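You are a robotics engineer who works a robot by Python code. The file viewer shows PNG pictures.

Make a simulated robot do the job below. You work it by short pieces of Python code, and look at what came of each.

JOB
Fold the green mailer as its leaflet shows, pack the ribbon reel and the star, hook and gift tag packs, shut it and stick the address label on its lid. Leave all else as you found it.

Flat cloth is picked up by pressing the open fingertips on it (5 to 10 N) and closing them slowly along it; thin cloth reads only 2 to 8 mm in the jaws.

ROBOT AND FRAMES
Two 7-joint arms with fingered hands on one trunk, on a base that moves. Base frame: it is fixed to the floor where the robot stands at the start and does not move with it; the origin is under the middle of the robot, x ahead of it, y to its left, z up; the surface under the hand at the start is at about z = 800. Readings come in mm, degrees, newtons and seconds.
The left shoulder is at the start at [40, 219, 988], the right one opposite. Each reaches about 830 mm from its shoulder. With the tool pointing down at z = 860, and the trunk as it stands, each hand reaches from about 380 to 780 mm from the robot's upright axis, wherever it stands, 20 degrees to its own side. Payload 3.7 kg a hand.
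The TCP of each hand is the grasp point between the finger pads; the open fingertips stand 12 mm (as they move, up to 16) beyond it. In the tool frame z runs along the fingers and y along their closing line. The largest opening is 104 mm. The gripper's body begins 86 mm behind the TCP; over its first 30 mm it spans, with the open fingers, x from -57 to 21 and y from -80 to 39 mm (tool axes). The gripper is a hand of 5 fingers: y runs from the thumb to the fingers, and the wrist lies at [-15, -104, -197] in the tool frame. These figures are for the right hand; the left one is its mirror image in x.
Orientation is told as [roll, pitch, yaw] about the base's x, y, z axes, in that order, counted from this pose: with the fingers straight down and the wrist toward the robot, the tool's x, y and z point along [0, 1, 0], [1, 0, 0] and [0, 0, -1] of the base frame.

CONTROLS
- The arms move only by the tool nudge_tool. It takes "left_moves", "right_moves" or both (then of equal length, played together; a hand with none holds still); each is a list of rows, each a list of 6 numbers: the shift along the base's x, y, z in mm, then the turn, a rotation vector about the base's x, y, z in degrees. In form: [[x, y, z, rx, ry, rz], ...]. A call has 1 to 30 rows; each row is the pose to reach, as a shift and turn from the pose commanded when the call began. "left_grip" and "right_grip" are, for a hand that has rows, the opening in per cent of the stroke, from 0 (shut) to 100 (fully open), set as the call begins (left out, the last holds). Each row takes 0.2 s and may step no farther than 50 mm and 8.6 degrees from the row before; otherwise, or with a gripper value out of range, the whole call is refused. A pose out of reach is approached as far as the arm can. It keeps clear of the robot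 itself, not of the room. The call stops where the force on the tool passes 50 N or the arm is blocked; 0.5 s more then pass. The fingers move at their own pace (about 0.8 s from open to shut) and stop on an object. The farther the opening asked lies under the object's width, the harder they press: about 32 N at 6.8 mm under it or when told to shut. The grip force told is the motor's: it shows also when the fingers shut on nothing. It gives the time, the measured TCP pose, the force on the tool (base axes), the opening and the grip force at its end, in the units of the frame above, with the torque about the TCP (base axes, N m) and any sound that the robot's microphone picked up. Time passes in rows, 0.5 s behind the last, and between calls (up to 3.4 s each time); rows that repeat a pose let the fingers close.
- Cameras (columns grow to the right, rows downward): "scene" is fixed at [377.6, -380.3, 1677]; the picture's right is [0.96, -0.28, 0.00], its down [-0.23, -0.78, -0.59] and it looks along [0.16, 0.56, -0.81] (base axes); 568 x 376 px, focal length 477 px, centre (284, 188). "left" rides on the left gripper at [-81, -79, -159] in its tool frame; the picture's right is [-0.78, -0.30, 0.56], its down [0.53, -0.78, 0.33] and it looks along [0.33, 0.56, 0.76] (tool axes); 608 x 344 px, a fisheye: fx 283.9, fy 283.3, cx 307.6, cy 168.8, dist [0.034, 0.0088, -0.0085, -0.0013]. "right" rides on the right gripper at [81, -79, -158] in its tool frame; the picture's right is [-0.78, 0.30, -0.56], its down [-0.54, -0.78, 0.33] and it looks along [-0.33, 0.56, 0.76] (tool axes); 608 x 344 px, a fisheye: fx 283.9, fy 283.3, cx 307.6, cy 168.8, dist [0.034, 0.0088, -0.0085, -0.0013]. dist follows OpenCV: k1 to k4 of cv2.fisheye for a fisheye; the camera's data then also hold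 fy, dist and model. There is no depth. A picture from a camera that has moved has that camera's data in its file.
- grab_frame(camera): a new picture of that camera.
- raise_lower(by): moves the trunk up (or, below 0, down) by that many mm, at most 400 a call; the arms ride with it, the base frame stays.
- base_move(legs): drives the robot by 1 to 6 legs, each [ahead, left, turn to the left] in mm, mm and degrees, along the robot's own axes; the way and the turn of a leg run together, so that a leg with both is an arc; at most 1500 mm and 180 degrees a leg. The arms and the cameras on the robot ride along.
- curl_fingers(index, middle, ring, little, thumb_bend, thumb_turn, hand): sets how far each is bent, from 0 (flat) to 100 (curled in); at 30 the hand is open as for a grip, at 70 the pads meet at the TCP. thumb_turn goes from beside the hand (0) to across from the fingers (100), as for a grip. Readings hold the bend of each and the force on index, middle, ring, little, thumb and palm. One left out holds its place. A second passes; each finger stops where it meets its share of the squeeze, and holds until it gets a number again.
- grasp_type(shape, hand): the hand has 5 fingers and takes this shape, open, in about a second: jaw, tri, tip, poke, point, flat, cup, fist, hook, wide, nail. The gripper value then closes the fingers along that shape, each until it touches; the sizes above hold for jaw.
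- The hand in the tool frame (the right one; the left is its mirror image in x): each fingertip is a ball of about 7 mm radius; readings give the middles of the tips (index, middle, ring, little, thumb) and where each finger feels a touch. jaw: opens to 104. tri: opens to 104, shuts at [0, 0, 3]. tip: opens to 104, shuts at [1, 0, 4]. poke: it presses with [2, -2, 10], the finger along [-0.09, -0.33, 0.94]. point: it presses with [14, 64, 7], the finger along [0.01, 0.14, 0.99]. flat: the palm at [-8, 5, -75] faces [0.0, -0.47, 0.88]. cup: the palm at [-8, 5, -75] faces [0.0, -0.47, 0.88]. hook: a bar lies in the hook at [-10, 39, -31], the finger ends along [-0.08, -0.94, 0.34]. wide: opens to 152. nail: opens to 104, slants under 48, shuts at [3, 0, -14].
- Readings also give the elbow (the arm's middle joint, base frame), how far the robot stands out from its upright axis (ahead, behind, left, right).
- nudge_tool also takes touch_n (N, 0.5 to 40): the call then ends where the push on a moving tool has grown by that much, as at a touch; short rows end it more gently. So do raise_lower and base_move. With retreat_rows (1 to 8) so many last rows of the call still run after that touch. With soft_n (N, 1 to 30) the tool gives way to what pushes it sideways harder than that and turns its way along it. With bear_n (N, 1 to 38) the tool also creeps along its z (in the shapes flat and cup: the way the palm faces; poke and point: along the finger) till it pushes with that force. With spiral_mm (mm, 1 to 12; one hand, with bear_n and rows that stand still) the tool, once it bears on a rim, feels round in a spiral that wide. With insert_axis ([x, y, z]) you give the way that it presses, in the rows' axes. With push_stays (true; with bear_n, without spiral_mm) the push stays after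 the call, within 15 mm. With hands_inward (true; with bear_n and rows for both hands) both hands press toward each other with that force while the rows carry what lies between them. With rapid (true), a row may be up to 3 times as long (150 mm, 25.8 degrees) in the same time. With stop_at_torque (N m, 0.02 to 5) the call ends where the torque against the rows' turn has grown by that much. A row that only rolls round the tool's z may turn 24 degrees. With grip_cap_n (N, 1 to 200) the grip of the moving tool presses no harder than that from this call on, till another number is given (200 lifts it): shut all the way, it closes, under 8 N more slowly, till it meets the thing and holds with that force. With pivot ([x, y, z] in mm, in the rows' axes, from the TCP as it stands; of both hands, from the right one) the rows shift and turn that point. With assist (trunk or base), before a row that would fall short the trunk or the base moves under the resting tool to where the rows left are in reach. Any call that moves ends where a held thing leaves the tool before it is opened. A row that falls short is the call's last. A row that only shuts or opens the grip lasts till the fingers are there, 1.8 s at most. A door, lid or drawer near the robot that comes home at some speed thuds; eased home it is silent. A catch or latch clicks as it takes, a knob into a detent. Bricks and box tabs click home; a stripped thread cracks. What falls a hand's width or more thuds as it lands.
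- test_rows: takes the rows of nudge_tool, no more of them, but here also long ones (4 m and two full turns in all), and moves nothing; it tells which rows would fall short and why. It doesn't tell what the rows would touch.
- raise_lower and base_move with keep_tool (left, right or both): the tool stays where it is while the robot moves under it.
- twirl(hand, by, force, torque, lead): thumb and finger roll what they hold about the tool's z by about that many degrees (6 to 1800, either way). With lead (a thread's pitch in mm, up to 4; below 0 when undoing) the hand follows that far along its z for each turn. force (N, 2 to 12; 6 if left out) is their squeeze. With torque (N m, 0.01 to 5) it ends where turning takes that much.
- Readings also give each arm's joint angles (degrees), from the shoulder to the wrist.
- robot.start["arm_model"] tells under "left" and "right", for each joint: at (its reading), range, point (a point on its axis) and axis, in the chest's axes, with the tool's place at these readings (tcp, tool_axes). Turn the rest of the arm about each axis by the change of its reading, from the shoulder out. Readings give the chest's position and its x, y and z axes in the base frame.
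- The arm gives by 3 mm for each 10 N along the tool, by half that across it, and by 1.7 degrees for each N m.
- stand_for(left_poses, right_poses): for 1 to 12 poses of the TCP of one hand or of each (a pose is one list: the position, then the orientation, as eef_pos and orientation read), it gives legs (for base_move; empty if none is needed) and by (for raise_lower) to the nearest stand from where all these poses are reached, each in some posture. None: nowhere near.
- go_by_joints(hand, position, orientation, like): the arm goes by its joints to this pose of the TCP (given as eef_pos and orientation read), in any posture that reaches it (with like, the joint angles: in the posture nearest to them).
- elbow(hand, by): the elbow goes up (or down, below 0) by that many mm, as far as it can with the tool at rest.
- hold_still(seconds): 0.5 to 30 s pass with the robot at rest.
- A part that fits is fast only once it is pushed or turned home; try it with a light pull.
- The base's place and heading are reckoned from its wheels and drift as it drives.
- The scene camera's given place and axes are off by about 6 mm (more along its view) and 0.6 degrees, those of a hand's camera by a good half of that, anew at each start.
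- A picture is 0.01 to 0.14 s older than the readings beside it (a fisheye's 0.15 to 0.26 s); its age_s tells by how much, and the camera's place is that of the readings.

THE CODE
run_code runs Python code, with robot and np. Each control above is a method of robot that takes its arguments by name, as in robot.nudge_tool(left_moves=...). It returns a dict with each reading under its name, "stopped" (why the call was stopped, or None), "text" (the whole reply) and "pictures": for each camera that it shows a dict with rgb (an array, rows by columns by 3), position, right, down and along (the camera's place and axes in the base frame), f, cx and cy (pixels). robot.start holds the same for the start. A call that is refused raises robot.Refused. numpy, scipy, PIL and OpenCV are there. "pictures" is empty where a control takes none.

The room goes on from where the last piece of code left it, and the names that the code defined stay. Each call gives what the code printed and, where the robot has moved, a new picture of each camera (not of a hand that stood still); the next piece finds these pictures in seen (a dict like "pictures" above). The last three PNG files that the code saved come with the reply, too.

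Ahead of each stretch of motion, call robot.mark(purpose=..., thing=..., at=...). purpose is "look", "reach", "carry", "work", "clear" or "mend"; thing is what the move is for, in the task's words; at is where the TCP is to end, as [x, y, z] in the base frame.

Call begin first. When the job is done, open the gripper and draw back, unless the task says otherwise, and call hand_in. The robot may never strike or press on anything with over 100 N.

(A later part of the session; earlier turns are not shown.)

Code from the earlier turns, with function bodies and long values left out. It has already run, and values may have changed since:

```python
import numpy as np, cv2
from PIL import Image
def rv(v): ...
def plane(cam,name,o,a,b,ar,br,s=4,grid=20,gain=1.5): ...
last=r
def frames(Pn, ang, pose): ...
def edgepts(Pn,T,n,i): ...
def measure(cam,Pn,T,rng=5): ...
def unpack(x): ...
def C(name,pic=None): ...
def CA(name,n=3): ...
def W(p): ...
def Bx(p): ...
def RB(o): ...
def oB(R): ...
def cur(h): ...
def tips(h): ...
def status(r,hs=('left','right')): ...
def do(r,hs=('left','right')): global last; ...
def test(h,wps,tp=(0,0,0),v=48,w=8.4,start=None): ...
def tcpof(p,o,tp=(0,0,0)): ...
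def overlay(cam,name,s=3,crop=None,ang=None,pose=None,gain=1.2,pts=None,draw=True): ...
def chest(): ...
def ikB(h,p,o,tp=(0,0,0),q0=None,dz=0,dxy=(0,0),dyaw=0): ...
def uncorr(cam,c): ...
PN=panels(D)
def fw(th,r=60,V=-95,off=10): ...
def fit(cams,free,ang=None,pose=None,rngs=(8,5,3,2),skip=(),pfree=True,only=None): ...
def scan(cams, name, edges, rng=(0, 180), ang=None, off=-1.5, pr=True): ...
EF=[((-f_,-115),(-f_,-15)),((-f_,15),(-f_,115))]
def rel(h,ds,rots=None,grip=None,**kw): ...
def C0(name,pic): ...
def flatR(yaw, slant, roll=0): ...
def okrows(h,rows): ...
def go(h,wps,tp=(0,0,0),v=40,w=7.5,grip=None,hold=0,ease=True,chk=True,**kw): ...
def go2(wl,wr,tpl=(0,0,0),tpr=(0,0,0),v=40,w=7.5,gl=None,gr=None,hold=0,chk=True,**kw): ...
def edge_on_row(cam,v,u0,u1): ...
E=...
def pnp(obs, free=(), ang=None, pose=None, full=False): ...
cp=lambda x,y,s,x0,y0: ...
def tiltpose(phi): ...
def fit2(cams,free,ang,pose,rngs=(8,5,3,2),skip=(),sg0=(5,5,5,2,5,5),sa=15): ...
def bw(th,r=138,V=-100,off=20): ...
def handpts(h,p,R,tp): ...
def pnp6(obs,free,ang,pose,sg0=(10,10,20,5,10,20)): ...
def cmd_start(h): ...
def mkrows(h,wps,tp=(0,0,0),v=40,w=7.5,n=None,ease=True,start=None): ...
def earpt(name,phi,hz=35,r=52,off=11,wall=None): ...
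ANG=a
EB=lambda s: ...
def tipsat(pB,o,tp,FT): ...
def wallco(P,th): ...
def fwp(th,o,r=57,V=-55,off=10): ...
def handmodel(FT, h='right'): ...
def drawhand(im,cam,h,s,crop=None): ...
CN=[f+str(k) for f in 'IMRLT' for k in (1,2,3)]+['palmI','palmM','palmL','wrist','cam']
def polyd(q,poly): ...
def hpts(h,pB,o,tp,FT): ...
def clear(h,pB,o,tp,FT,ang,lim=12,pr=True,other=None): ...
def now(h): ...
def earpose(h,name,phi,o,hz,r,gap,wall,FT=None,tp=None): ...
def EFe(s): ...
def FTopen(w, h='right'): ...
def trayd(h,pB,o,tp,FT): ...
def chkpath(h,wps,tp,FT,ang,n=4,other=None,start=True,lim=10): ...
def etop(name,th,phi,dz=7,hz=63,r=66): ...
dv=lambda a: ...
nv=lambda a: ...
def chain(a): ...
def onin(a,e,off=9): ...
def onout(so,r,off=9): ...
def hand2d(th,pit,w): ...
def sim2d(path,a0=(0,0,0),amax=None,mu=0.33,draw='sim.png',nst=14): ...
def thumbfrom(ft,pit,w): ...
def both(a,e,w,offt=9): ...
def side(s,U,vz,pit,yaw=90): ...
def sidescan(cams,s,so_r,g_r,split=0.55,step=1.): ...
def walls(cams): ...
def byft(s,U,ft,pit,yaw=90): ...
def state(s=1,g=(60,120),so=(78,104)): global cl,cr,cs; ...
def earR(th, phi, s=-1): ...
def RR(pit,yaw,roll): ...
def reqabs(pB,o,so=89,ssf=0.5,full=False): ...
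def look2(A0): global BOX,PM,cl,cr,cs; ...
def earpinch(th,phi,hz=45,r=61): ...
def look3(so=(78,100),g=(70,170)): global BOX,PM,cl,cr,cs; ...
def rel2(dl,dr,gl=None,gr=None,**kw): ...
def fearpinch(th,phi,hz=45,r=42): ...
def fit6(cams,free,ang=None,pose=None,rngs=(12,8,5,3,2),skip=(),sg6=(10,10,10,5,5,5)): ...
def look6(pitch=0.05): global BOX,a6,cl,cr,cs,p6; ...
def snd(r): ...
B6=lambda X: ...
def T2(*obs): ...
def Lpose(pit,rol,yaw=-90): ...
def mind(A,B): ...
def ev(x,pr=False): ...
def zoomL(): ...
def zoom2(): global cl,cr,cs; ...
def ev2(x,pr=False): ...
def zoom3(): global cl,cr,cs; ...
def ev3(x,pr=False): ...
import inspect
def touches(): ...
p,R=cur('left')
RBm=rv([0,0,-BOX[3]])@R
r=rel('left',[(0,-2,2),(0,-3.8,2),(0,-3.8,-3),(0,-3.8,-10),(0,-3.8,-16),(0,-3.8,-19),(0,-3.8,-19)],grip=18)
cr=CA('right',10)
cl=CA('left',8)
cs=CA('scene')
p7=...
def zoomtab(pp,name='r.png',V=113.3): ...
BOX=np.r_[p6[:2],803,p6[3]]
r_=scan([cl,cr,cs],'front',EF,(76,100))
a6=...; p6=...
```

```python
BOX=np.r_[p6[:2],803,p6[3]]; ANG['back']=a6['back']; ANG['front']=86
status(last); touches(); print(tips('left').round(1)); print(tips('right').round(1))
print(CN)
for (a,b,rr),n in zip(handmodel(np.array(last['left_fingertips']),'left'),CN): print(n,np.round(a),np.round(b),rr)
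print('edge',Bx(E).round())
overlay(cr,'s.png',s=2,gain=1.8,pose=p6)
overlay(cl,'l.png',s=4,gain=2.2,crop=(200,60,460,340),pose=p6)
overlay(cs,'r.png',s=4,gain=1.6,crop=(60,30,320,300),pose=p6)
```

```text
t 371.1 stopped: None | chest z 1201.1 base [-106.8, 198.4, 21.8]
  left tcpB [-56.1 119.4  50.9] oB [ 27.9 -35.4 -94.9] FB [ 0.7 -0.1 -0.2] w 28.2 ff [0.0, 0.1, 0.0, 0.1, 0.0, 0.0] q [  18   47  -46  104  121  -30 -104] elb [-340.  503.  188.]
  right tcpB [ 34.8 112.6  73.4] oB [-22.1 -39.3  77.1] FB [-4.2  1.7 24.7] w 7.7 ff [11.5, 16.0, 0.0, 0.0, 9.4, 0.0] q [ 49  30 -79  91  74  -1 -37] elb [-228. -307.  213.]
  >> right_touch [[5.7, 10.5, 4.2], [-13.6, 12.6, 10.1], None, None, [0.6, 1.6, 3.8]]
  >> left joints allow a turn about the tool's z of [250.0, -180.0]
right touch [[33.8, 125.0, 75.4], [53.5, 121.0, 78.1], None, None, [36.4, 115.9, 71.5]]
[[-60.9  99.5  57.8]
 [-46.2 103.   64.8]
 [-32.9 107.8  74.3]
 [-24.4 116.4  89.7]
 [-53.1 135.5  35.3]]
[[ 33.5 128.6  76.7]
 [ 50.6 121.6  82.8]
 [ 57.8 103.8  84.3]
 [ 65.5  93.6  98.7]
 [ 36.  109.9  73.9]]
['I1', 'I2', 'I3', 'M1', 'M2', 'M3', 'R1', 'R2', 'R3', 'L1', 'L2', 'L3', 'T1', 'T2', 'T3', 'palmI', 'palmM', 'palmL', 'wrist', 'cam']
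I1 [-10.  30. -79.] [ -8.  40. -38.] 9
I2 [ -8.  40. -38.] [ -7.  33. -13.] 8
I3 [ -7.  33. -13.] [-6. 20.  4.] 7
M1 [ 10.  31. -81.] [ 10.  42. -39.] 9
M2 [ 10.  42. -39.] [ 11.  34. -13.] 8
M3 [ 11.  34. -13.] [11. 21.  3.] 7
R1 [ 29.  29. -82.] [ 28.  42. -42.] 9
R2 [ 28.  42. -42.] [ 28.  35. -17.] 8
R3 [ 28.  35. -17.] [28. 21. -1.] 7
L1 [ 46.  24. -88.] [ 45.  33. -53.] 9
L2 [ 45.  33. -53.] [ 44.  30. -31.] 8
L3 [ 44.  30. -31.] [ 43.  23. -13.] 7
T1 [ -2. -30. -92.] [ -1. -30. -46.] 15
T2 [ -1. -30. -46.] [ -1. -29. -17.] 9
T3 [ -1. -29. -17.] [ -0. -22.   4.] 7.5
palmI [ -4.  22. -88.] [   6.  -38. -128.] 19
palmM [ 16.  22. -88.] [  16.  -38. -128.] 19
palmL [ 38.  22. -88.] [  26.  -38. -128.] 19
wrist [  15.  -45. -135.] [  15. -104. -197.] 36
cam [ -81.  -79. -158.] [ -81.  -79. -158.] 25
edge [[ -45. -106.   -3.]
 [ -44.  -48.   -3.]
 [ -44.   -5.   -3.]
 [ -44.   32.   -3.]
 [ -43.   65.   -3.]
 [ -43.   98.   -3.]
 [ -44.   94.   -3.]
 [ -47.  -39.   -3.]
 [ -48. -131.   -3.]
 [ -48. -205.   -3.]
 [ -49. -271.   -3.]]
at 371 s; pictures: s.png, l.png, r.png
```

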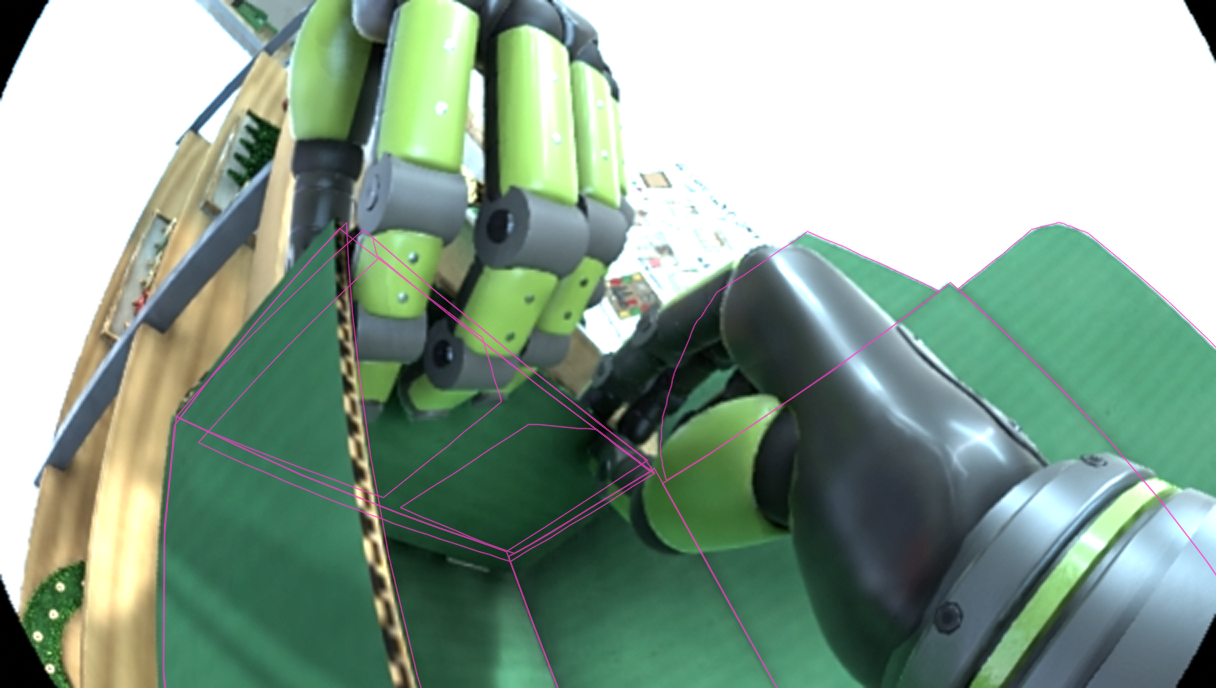

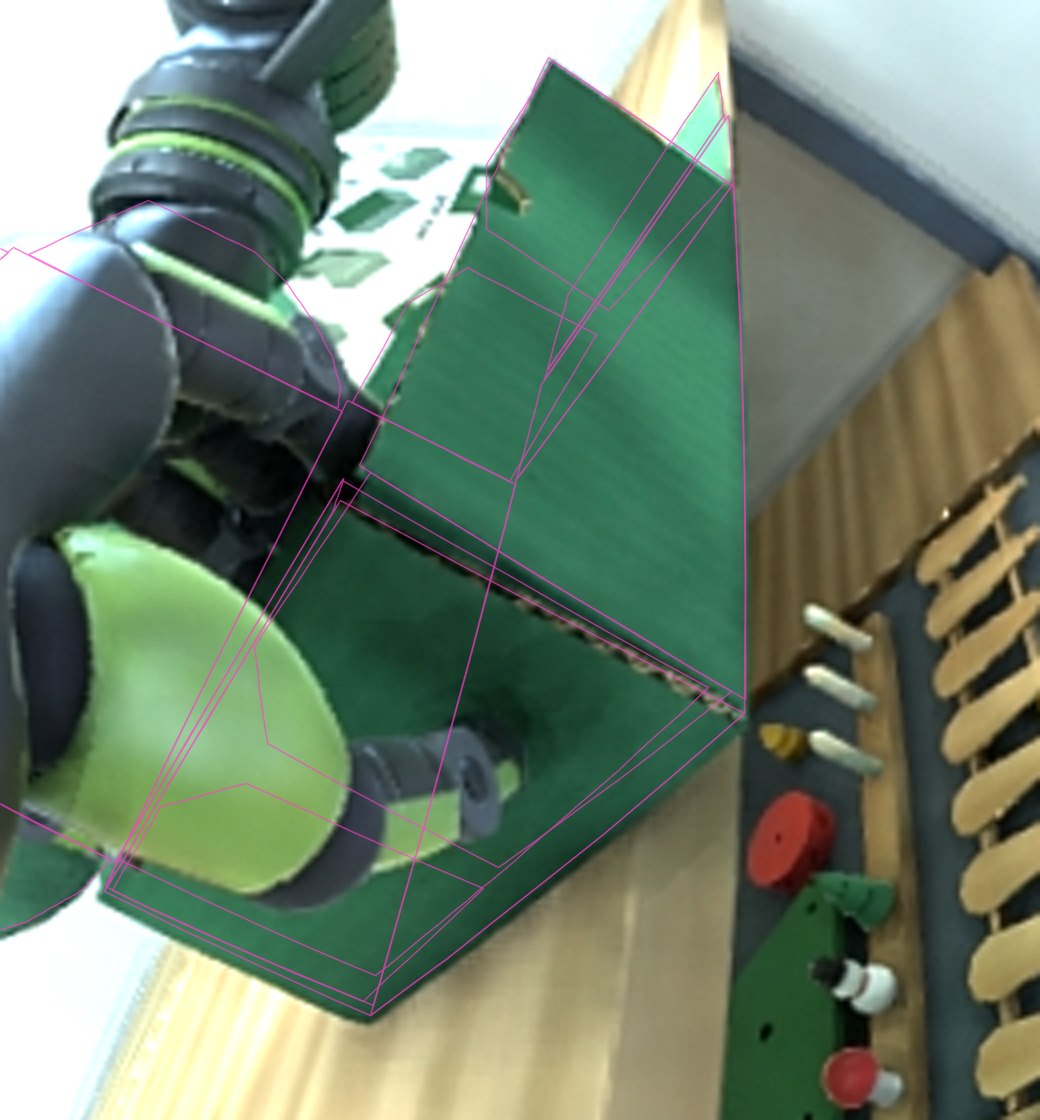

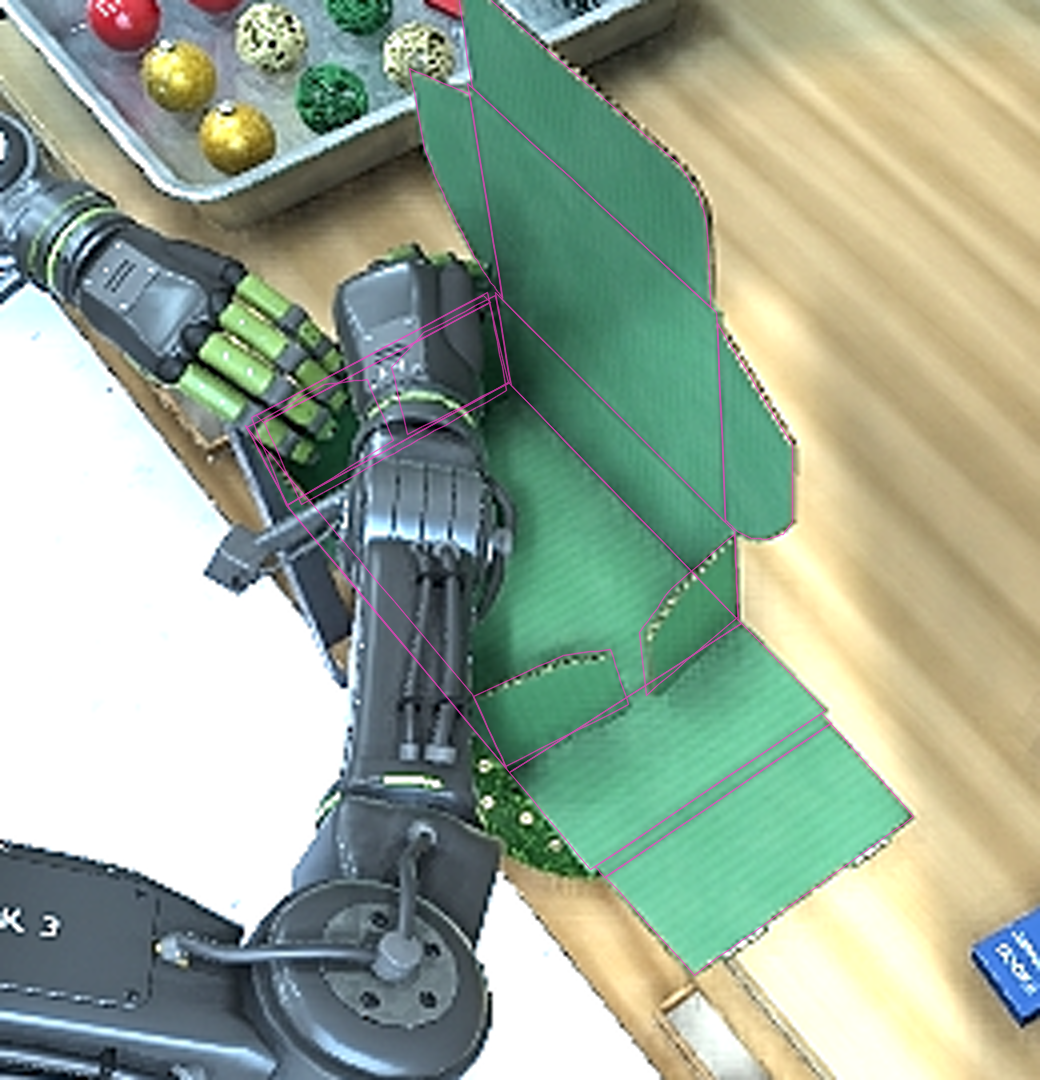

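```python
p,R=cur('left'); RBm=rv([0,0,-BOX[3]])@R; print(RBm.round(2)); print(last['left_bend'],last['right_bend'])
ANG.update(soL=88,ssL=73,siL=101)
for d in [(0,0,0),(6,2,-3),(10,3,-6),(12,3.5,-12),(15,3.5,-12)]:
    clear('left',Bx(p)+d,RBm,(0,0,0),np.array(last['left_fingertips']),{},lim=8,other=now('right')); print(Bx(p)+d)
```

```text
[[ 0.9 -0.1  0.4]
 [ 0.2 -0.8 -0.6]
 [ 0.4  0.6 -0.7]]
[60.0, 59.0, 59.0, 60.0, 60.0, 100.0] [63.0, 62.0, 71.0, 71.0, 73.0, 100.0]
[-56 119  51]  {'front': (4, 'I2', 'in', [-161, 101]), 'efL': (3, 'R3', 'in', [-149, 168]), 'soL': (3, 'T3', 'out', [-53, 157]), 'ssL': (0, 'L3', 'out', [-24, 208]), 'siL': (-3, 'R3', 'out', [-33, 212]), 'hand': (27, 'L2', 'I1')}
[-56.1 119.4  50.9]
[-50 121  48]  {'front': (7, 'I2', 'in', [-162, 105]), 'efL': (1, 'R3', 'in', [-145, 173]), 'soL': (4, 'L3', 'in', [-18, 207]), 'ssL': (-2, 'L3', 'out', [-18, 206]), 'siL': (-6, 'R3', 'out', [-27, 215]), 'hand': (24, 'L2', 'I1')}
[-50.1 121.4  47.9]
[-46 122  45]  {'efL': (0, 'R3', 'in', [-142, 177]), 'soL': (1, 'L3', 'in', [-14, 204]), 'ssL': (-5, 'L3', 'out', [-14, 204]), 'siL': (-7, 'R3', 'out', [-23, 218]), 'hand': (23, 'L2', 'I1')}
[-46.1 122.4  44.9]
[-44 123  39]  {'front': (7, 'I1', 'in', [-163, 110]), 'efL': (-1, 'R3', 'in', [-136, 179]), 'soL': (-3, 'L3', 'in', [-12, 198]), 'ssL': (-7, 'L3', 'out', [-14, 202]), 'siL': (-7, 'R3', 'out', [-22, 220]), 'hand': (24, 'L2', 'I1')}
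[-44.1 122.9  38.9]
[-41 123  39]  {'efL': (-1, 'R3', 'in', [-136, 182]), 'soL': (-3, 'L3', 'in', [-9, 198]), 'ssL': (-7, 'L3', 'out', [-11, 202]), 'siL': (-7, 'R3', 'out', [-19, 220]), 'hand': (22, 'L2', 'I1')}
[-41.1 122.9  38.9]
at 371 s; pictures: none, as the robot has not moved
```

```python
robot.mark(purpose='work',thing="left inner wall's tabs of the green mailer",at=W([-44,122,40]).round().tolist())
r=rel('left',[(4,0.7,-1),(9,1.5,-3.5),(12,2.2,-7),(12,2.8,-10),(12,3.2,-12.5),(12,3.2,-12.5),(12,3.2,-12.5)])
snd(r); status(last,('right',)); touches()
print(tips('left').round(1)); print(tips('right').round(1))
cr=CA('right',8); cl=CA('left',4); zoomtab(p6)
overlay(cr,'s.png',s=2,gain=1.8,pose=p6)
overlay(cl,'l.png',s=4,gain=2.2,crop=(200,60,460,340),pose=p6)
```

```text
t 373.2 stopped: None | chest z 1200.0 base [-106.7, 198.4, 21.8]
  left tcpB [-42.7 121.1  40.7] oB [ 28.5 -35.5 -95.6] FB [-0.3 -5.1  7.4] w 26.7 ff [1.0, 0.0, 0.3, 6.7, 0.0, 0.0] q [  18   45  -45  100  122  -33 -107] elb [-336.  491.  179.]
  >> left_mean force [0.69, -3.74, 6.26]
  >> left_touch [[-9.5, 27.5, -37.0], None, [28.3, 15.2, -2.8], [43.4, 22.7, -11.7], None]
  >> right_mean force [-3.28, 1.87, 21.83]
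  >> right_touch [[9.1, 10.7, 3.1], [-9.6, 15.6, 6.6], None, None, [0.3, 4.4, 3.1]]
  >> left joints allow a turn about the tool's z of [250.0, -180.0]
SOUND: [] []
t 373.2 stopped: None | chest z 1200.0 base [-106.7, 198.4, 21.8]
  right tcpB [ 35.8 111.8  73.5] oB [-22.  -39.3  77.1] FB [-1.   3.6 21.7] w 6.7 ff [15.4, 21.9, 0.1, 0.1, 18.8, 0.1] q [ 49  30 -79  91  74  -1 -37] elb [-231. -309.  218.]
  >> left_mean force [0.69, -3.74, 6.26]
  >> left_touch [[-9.5, 27.5, -37.0], None, [28.3, 15.2, -2.8], [43.4, 22.7, -11.7], None]
  >> right_mean force [-3.28, 1.87, 21.83]
  >> right_touch [[9.1, 10.7, 3.1], [-9.6, 15.6, 6.6], None, None, [0.3, 4.4, 3.1]]
  >> left joints allow a turn about the tool's z of [250.0, -180.0]
left touch [[-69.2, 117.5, 79.5], None, [-19.6, 115.7, 62.5], [-10.4, 117.4, 79.1], None]
right touch [[31.5, 125.3, 75.4], [50.0, 122.6, 81.4], None, None, [37.9, 116.7, 74.0]]
[[-47.1 100.5  47.2]
 [-33.1 104.6  54.7]
 [-19.3 108.3  63. ]
 [-11.4 115.3  81.5]
 [-39.5 137.1  25.1]]
[[ 32.2 129.2  75.4]
 [ 50.6 123.3  83.6]
 [ 58.9 103.1  84.4]
 [ 66.6  92.8  98.7]
 [ 36.8 111.2  77.8]]
at 373 s; pictures: scene, left, r.png, s.png, l.png
```

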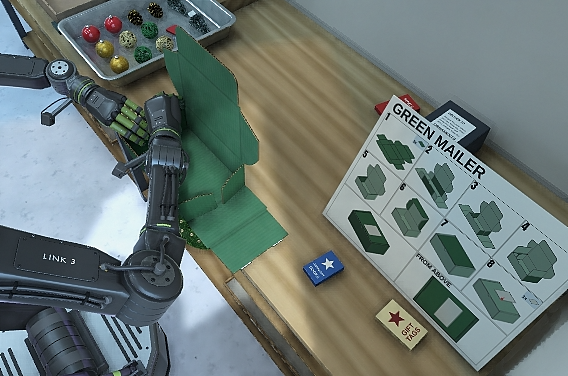

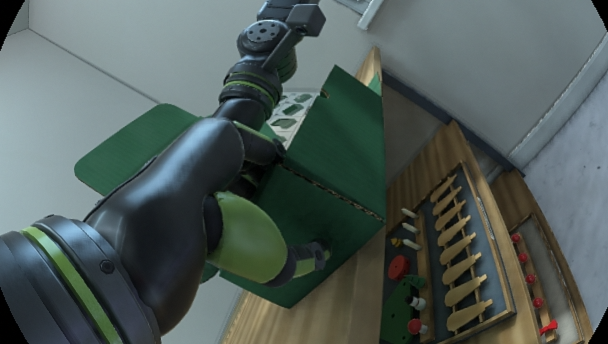

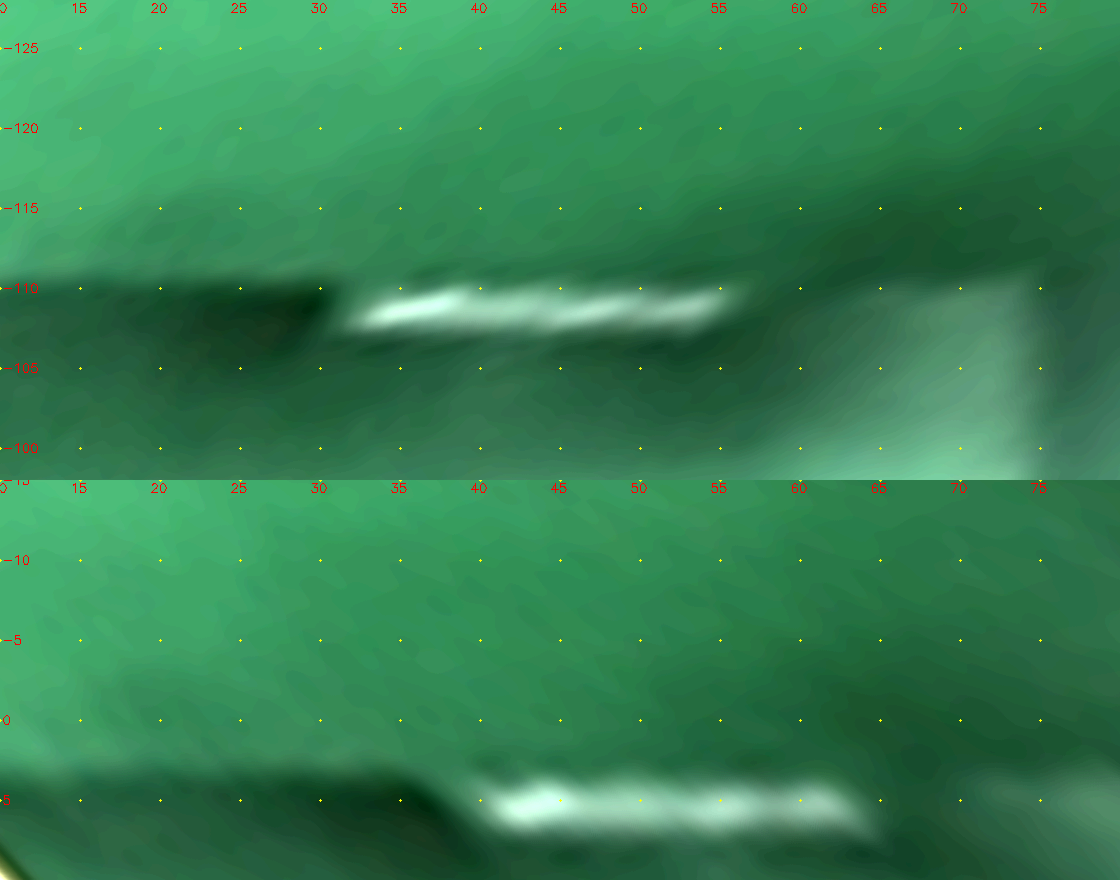

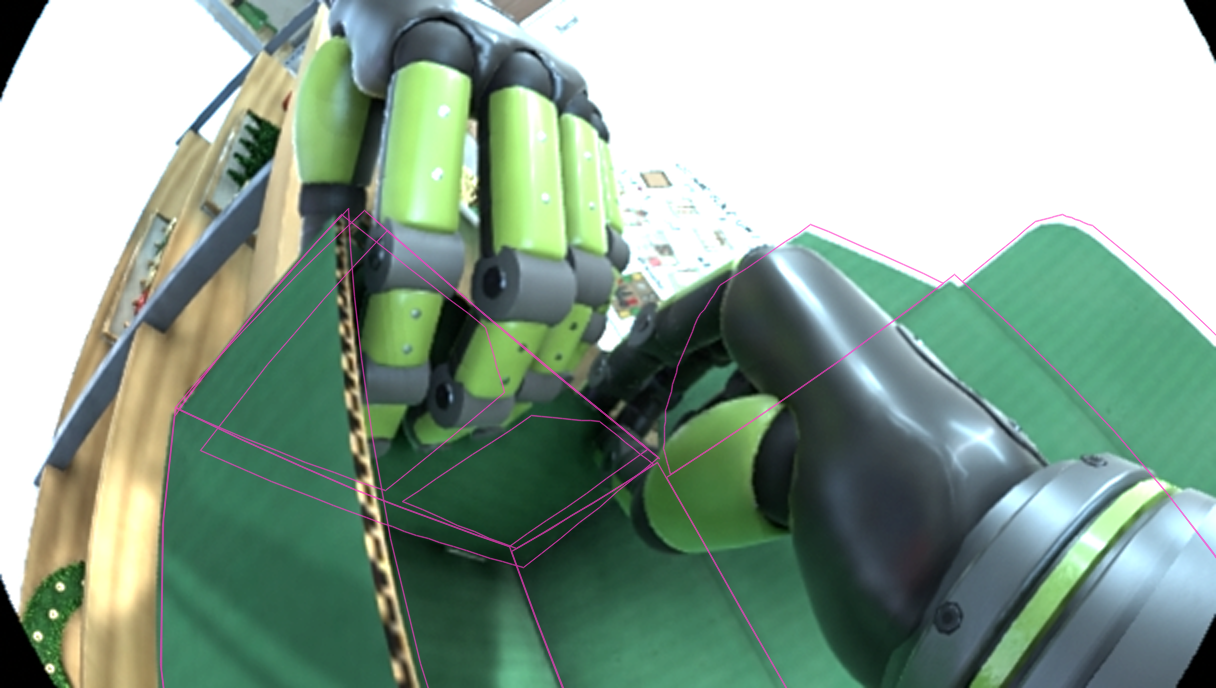

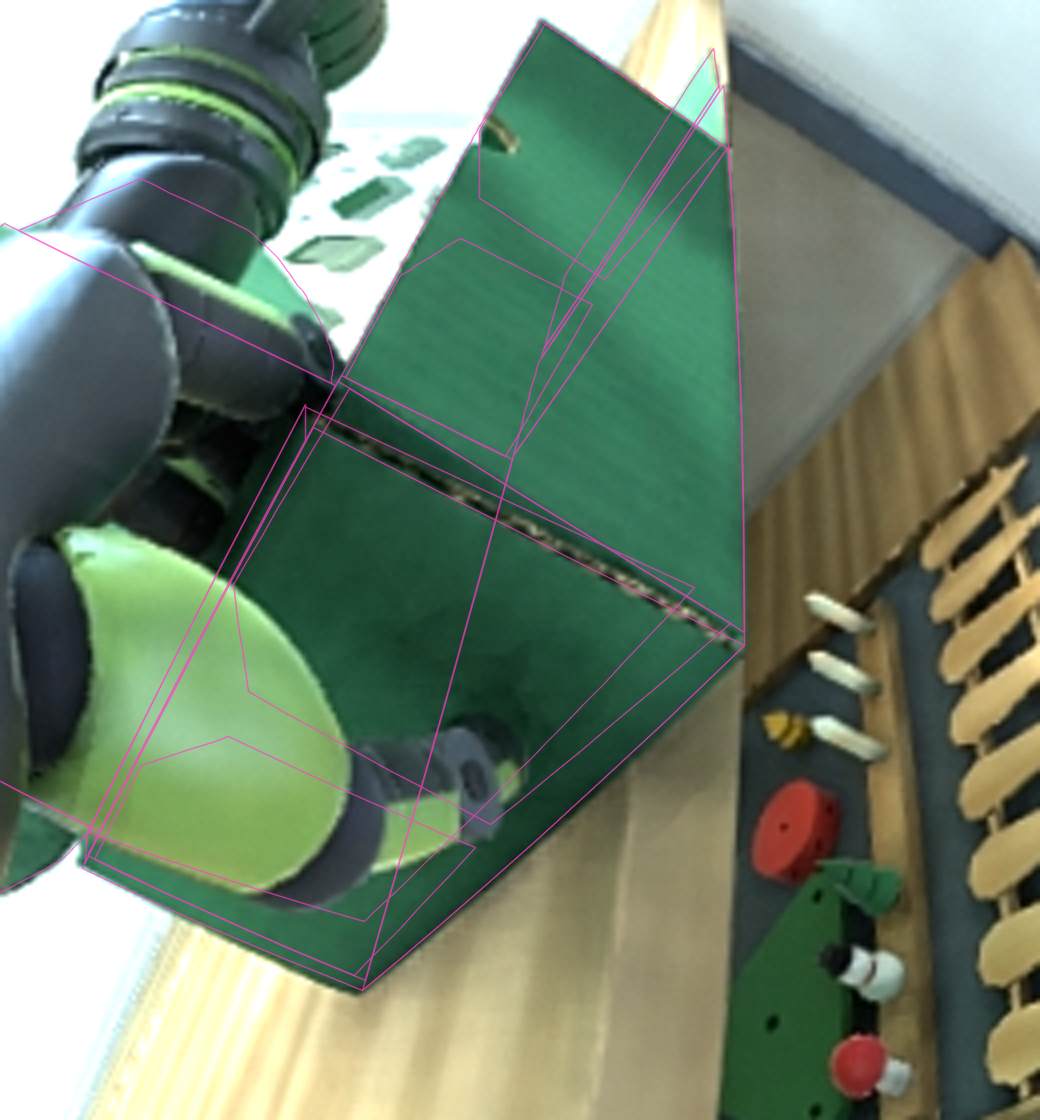

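```python
print(last['left_bend'])
r=do(robot.curl_fingers(middle=66,thumb_bend=68,hand='left'))
snd(r); touches(); print(last['left_bend'])
print(tips('left').round(1)); print(tips('right').round(1))
cr=CA('right',8); cl=CA('left',4); zoomtab(p6)
overlay(cr,'s.png',s=2,gain=1.8,pose=p6)
```

```text
[58.0, 59.0, 60.0, 57.0, 60.0, 100.0]
t 374.4 stopped: None | chest z 1200.1 base [-106.8, 198.5, 21.9]
  left tcpB [-44.7 122.3  39.8] oB [ 28.6 -35.  -95.7] FB [-2.  -1.9  4. ] w 18.2 ff [1.4, 6.9, 0.2, 9.0, 12.2, 0.0] q [  18   45  -45  100  122  -33 -107] elb [-337.  493.  180.]
  right tcpB [ 36.6 113.2  72.7] oB [-22.  -39.4  76.9] FB [-0.4  5.4 20.8] w 6.7 ff [15.4, 22.5, 0.0, 0.0, 17.2, 0.0] q [ 49  30 -79  91  74  -1 -37] elb [-227. -303.  213.]
  >> left_mean force [0.2, -3.1, 6.46]
  >> left_touch [[-10.9, 28.2, -37.6], [12.7, 10.0, 1.2], None, [43.2, 24.0, -11.9], [-1.7, -8.1, 6.1]]
  >> right_mean force [-2.48, 3.02, 22.01]
  >> right_touch [[9.2, 10.9, 2.6], [-8.9, 14.7, 8.5], None, None, [0.3, 6.0, 0.8]]
SOUND: [] []
left touch [[-72.8, 118.0, 78.7], [-33.6, 115.9, 49.7], None, [-12.8, 117.3, 79.1], [-43.0, 125.3, 30.1]]
right touch [[32.0, 126.7, 75.1], [50.9, 124.5, 78.5], None, None, [37.8, 118.2, 75.8]]
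[59.0, 65.0, 60.0, 57.0, 68.0, 100.0]
[[-49.  101.9  45.9]
 [-34.5 110.1  49.3]
 [-21.7 111.2  61.9]
 [-13.5 116.2  80.7]
 [-42.4 130.4  30.1]]
[[ 32.9 130.6  74.6]
 [ 51.3 124.7  82.9]
 [ 59.6 104.4  83.6]
 [ 67.3  94.1  97.9]
 [ 37.5 112.6  77. ]]
at 374 s; pictures: scene, left, r.png, s.png
```

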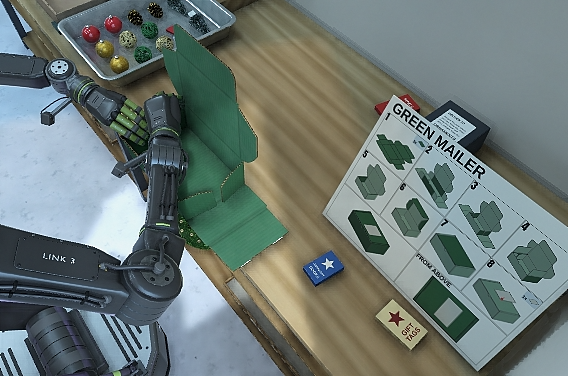

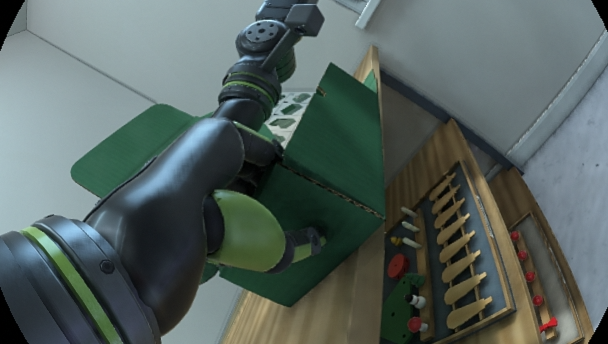

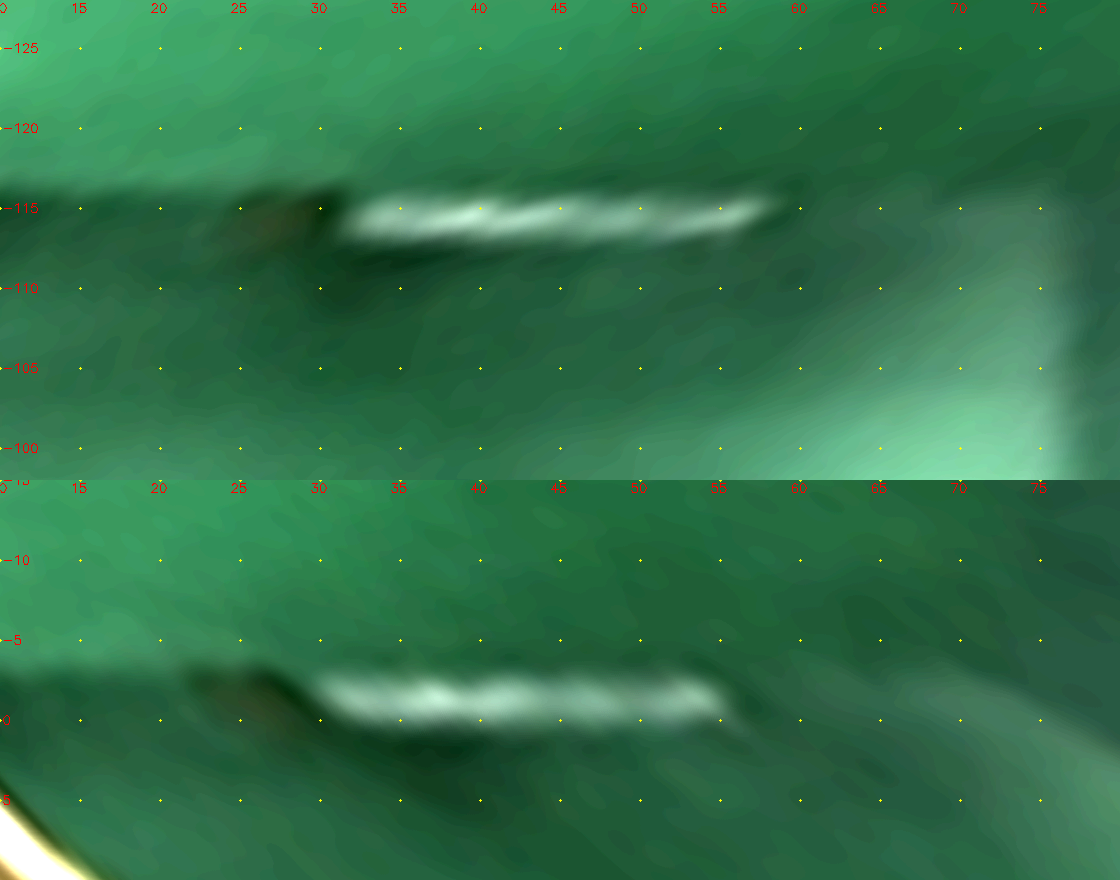

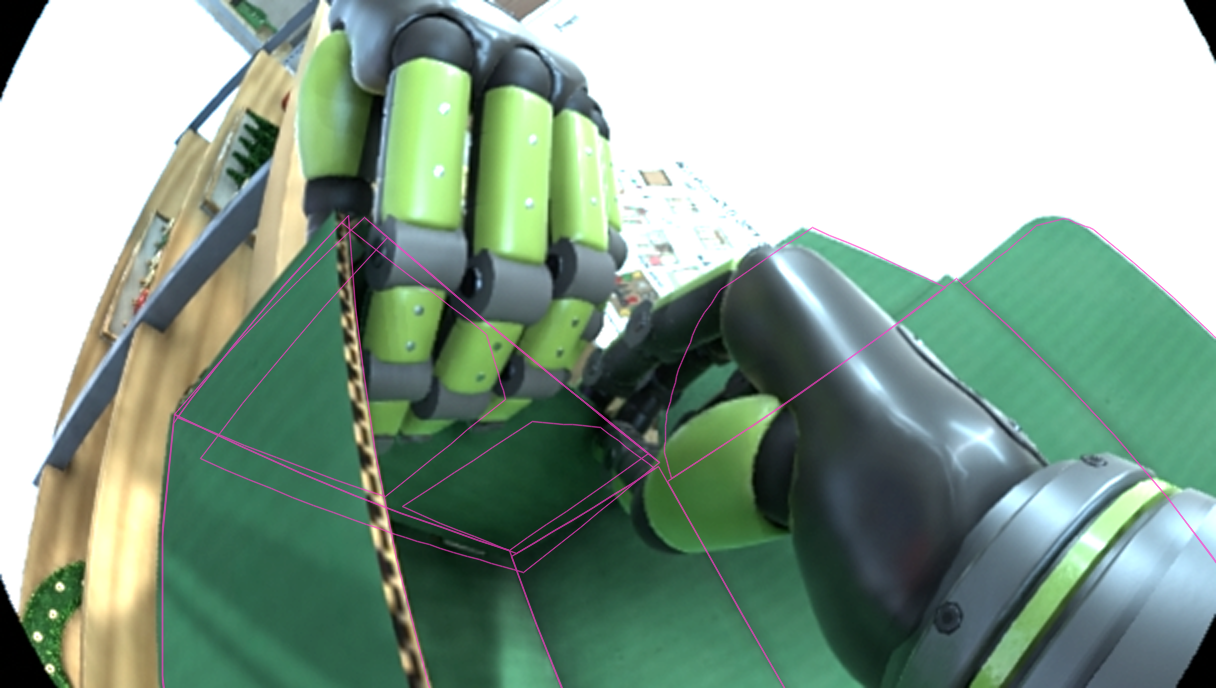

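```python
r=rel('right',[(0,0,1),(0,0,2.5),(0,0,4),(0,0,5),(0,0,5),(0,0,5)],grip=8)
snd(r); status(last,('left',)); touches(); print(last['left_bend'],last['right_bend'])
print(tips('left').round(1)); print(tips('right').round(1))
cr=CA('right',8); cl=CA('left',4); zoomtab(p6)
overlay(cr,'s.png',s=2,gain=1.8,pose=p6)
```

```text
t 376.0 stopped: None | chest z 1200.6 base [-106.8, 198.4, 21.8]
  right tcpB [ 33.5 110.7  68. ] oB [-21.3 -38.2  76.4] FB [ 0.2  3.4 10.4] w 14.3 ff [3.2, 9.0, 0.0, 0.0, 0.0, 0.0] q [ 47  30 -76  91  72  -4 -36] elb [-234. -306.  206.]
  >> left_mean force [-2.18, -2.0, 5.61]
  >> left_touch [[-9.9, 29.0, -37.7], [12.1, 9.6, 0.8], None, [42.7, 23.0, -13.1], [-0.9, -6.8, 5.9]]
  >> right_mean force [-0.82, 3.73, 8.92]
  >> right_touch [[8.5, 14.1, 1.6], [-9.1, 19.4, 8.3], None, None, None]
  >> right joints allow a turn about the tool's z of [0.0, 0.0]
SOUND: [] []
t 376.0 stopped: None | chest z 1200.6 base [-106.8, 198.4, 21.8]
  left tcpB [-44.2 122.2  39.4] oB [ 28.4 -34.9 -95.7] FB [-2.3 -1.8  4.8] w 18.0 ff [1.6, 7.1, 0.1, 8.3, 11.9, 0.0] q [  18   45  -45  100  122  -33 -106] elb [-334.  491.  181.]
  >> left_mean force [-2.18, -2.0, 5.61]
  >> left_touch [[-9.9, 29.0, -37.7], [12.1, 9.6, 0.8], None, [42.7, 23.0, -13.1], [-0.9, -6.8, 5.9]]
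  >> right_mean force [-0.82, 3.73, 8.92]
  >> right_touch [[8.5, 14.1, 1.6], [-9.1, 19.4, 8.3], None, None, None]
  >> right joints allow a turn about the tool's z of [0.0, 0.0]
left touch [[-71.4, 117.4, 79.3], [-33.7, 116.2, 49.0], None, [-13.1, 118.5, 78.7], [-42.0, 124.4, 30.9]]
right touch [[29.7, 125.9, 73.1], [48.9, 125.5, 76.5], None, None, None]
[59.0, 66.0, 60.0, 57.0, 68.0, 100.0] [60.0, 57.0, 70.0, 70.0, 79.0, 100.0]
[[-48.5 101.8  45.5]
 [-34.2 112.3  48.7]
 [-21.2 111.   61.4]
 [-12.9 115.9  80.2]
 [-42.1 129.7  31.5]]
[[ 29.4 131.2  71.3]
 [ 48.1 127.1  80.7]
 [ 57.5 105.3  81.1]
 [ 65.   93.8  95. ]
 [ 34.3 108.   71.1]]
at 376 s; pictures: scene, right, r.png, s.png
```

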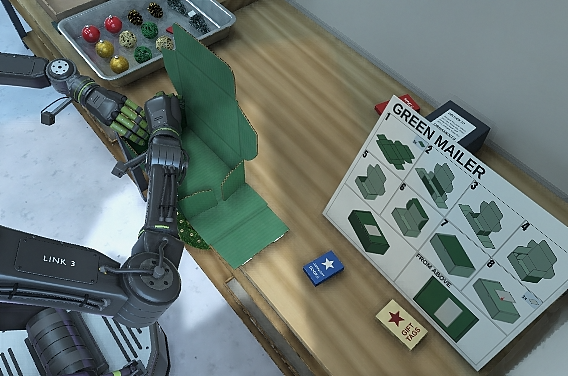

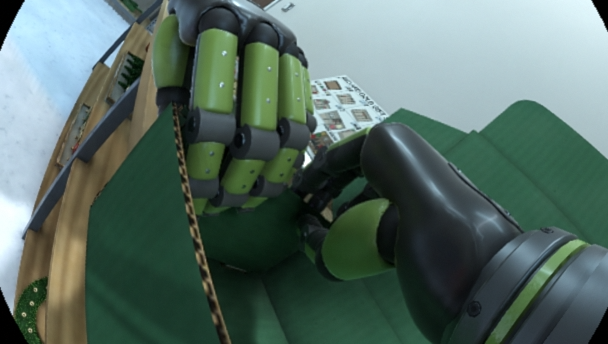

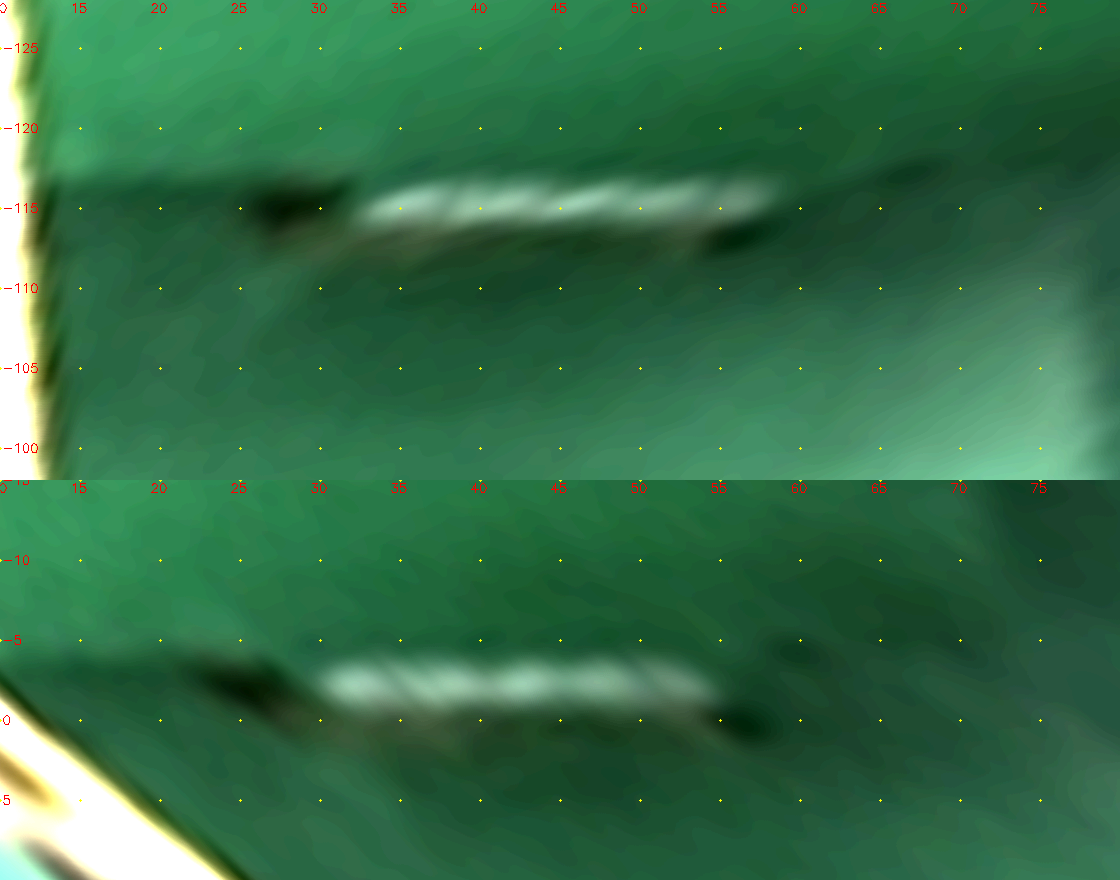

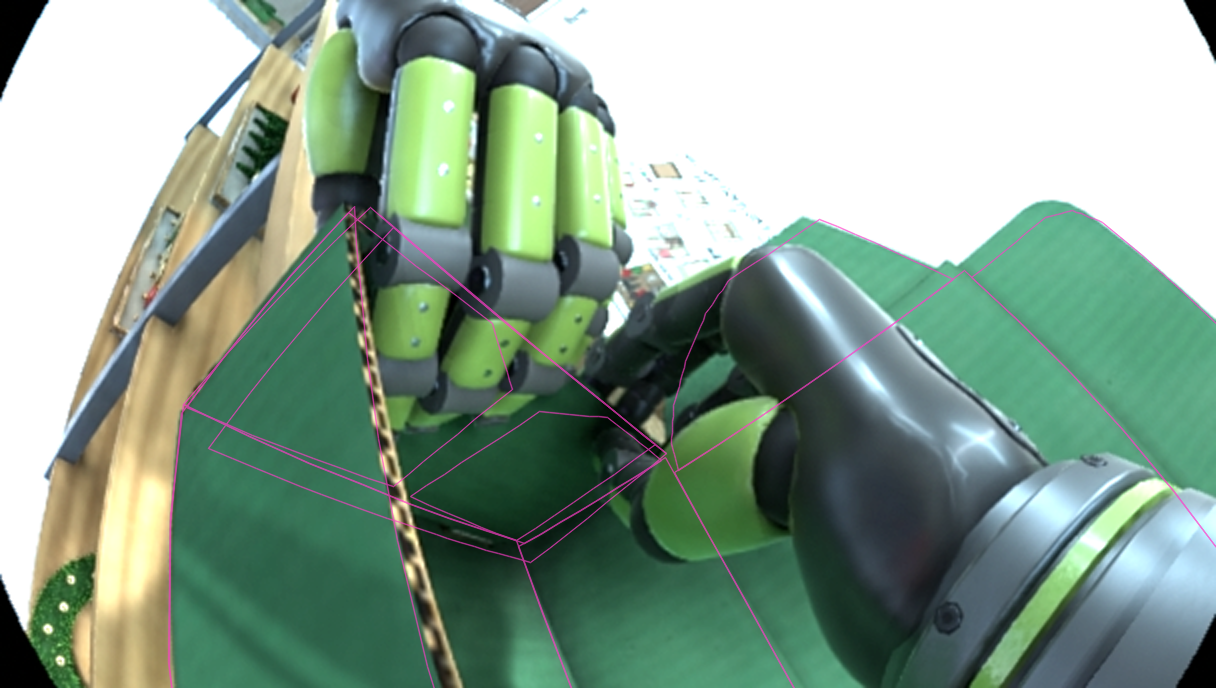

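```python
robot.mark(purpose='reach',thing="strip on top of the left double wall",at=W([34,99,86]).round().tolist())
r=rel('right',[(0,0,5),(0,0,13),(0,-2,20),(0.5,-7,23),(0.5,-10,23),(0.5,-10,23)])
snd(r); status(last,('left',)); touches(); print(last['left_bend'],last['right_bend'])
print(tips('left').round(1)); print(tips('right').round(1))
cr=CA('right',8); cl=CA('left',4); zoomtab(p6)
overlay(cr,'s.png',s=2,gain=1.8,pose=p6)
```

```text
t 378.3 stopped: None | chest z 1200.7 base [-106.8, 198.4, 21.8]
  right tcpB [34.5 99.9 83.3] oB [-20.4 -37.4  76. ] FB [-0.7 -0.2  0.2] w 10.5 ff [0.0, 0.0, 0.1, 0.1, 0.1, 0.0] q [ 45  32 -71  95  69 -10 -34] elb [-241. -316.  206.]
  >> left_touch [[-9.1, 28.2, -41.4], [10.7, 8.4, 2.4], None, [42.0, 14.3, -14.6], [1.7, -5.0, 6.6]]
  >> right joints allow a turn about the tool's z of [50.0, 0.0]
SOUND: [] []
t 378.3 stopped: None | chest z 1200.7 base [-106.8, 198.4, 21.8]
  left tcpB [-42.2 123.8  36. ] oB [ 27.6 -35.2 -94.7] FB [ 0.1 -0.   1.4] w 17.6 ff [1.2, 2.8, 0.1, 0.8, 4.9, 0.1] q [  18   45  -45  100  122  -32 -106] elb [-336.  491.  179.]
  >> left_touch [[-9.1, 28.2, -41.4], [10.7, 8.4, 2.4], None, [42.0, 14.3, -14.6], [1.7, -5.0, 6.6]]
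  >> right joints allow a turn about the tool's z of [50.0, 0.0]
left touch [[-69.7, 121.7, 78.8], [-32.1, 117.7, 43.2], None, [-11.3, 128.2, 70.7], [-37.6, 124.6, 29.0]]
[59.0, 65.0, 60.0, 64.0, 69.0, 100.0] [65.0, 65.0, 66.0, 65.0, 66.0, 100.0]
[[-46.3 103.3  42.2]
 [-32.3 113.3  44.7]
 [-18.8 112.8  57.8]
 [-11.2 124.1  71.6]
 [-38.5 131.6  28. ]]
[[ 33.6 114.4  85.8]
 [ 48.1 107.9  91.5]
 [ 59.4  99.8  99. ]
 [ 68.3  88.3 113.5]
 [ 34.   90.7  72.5]]
at 378 s; pictures: scene, right, r.png, s.png
```

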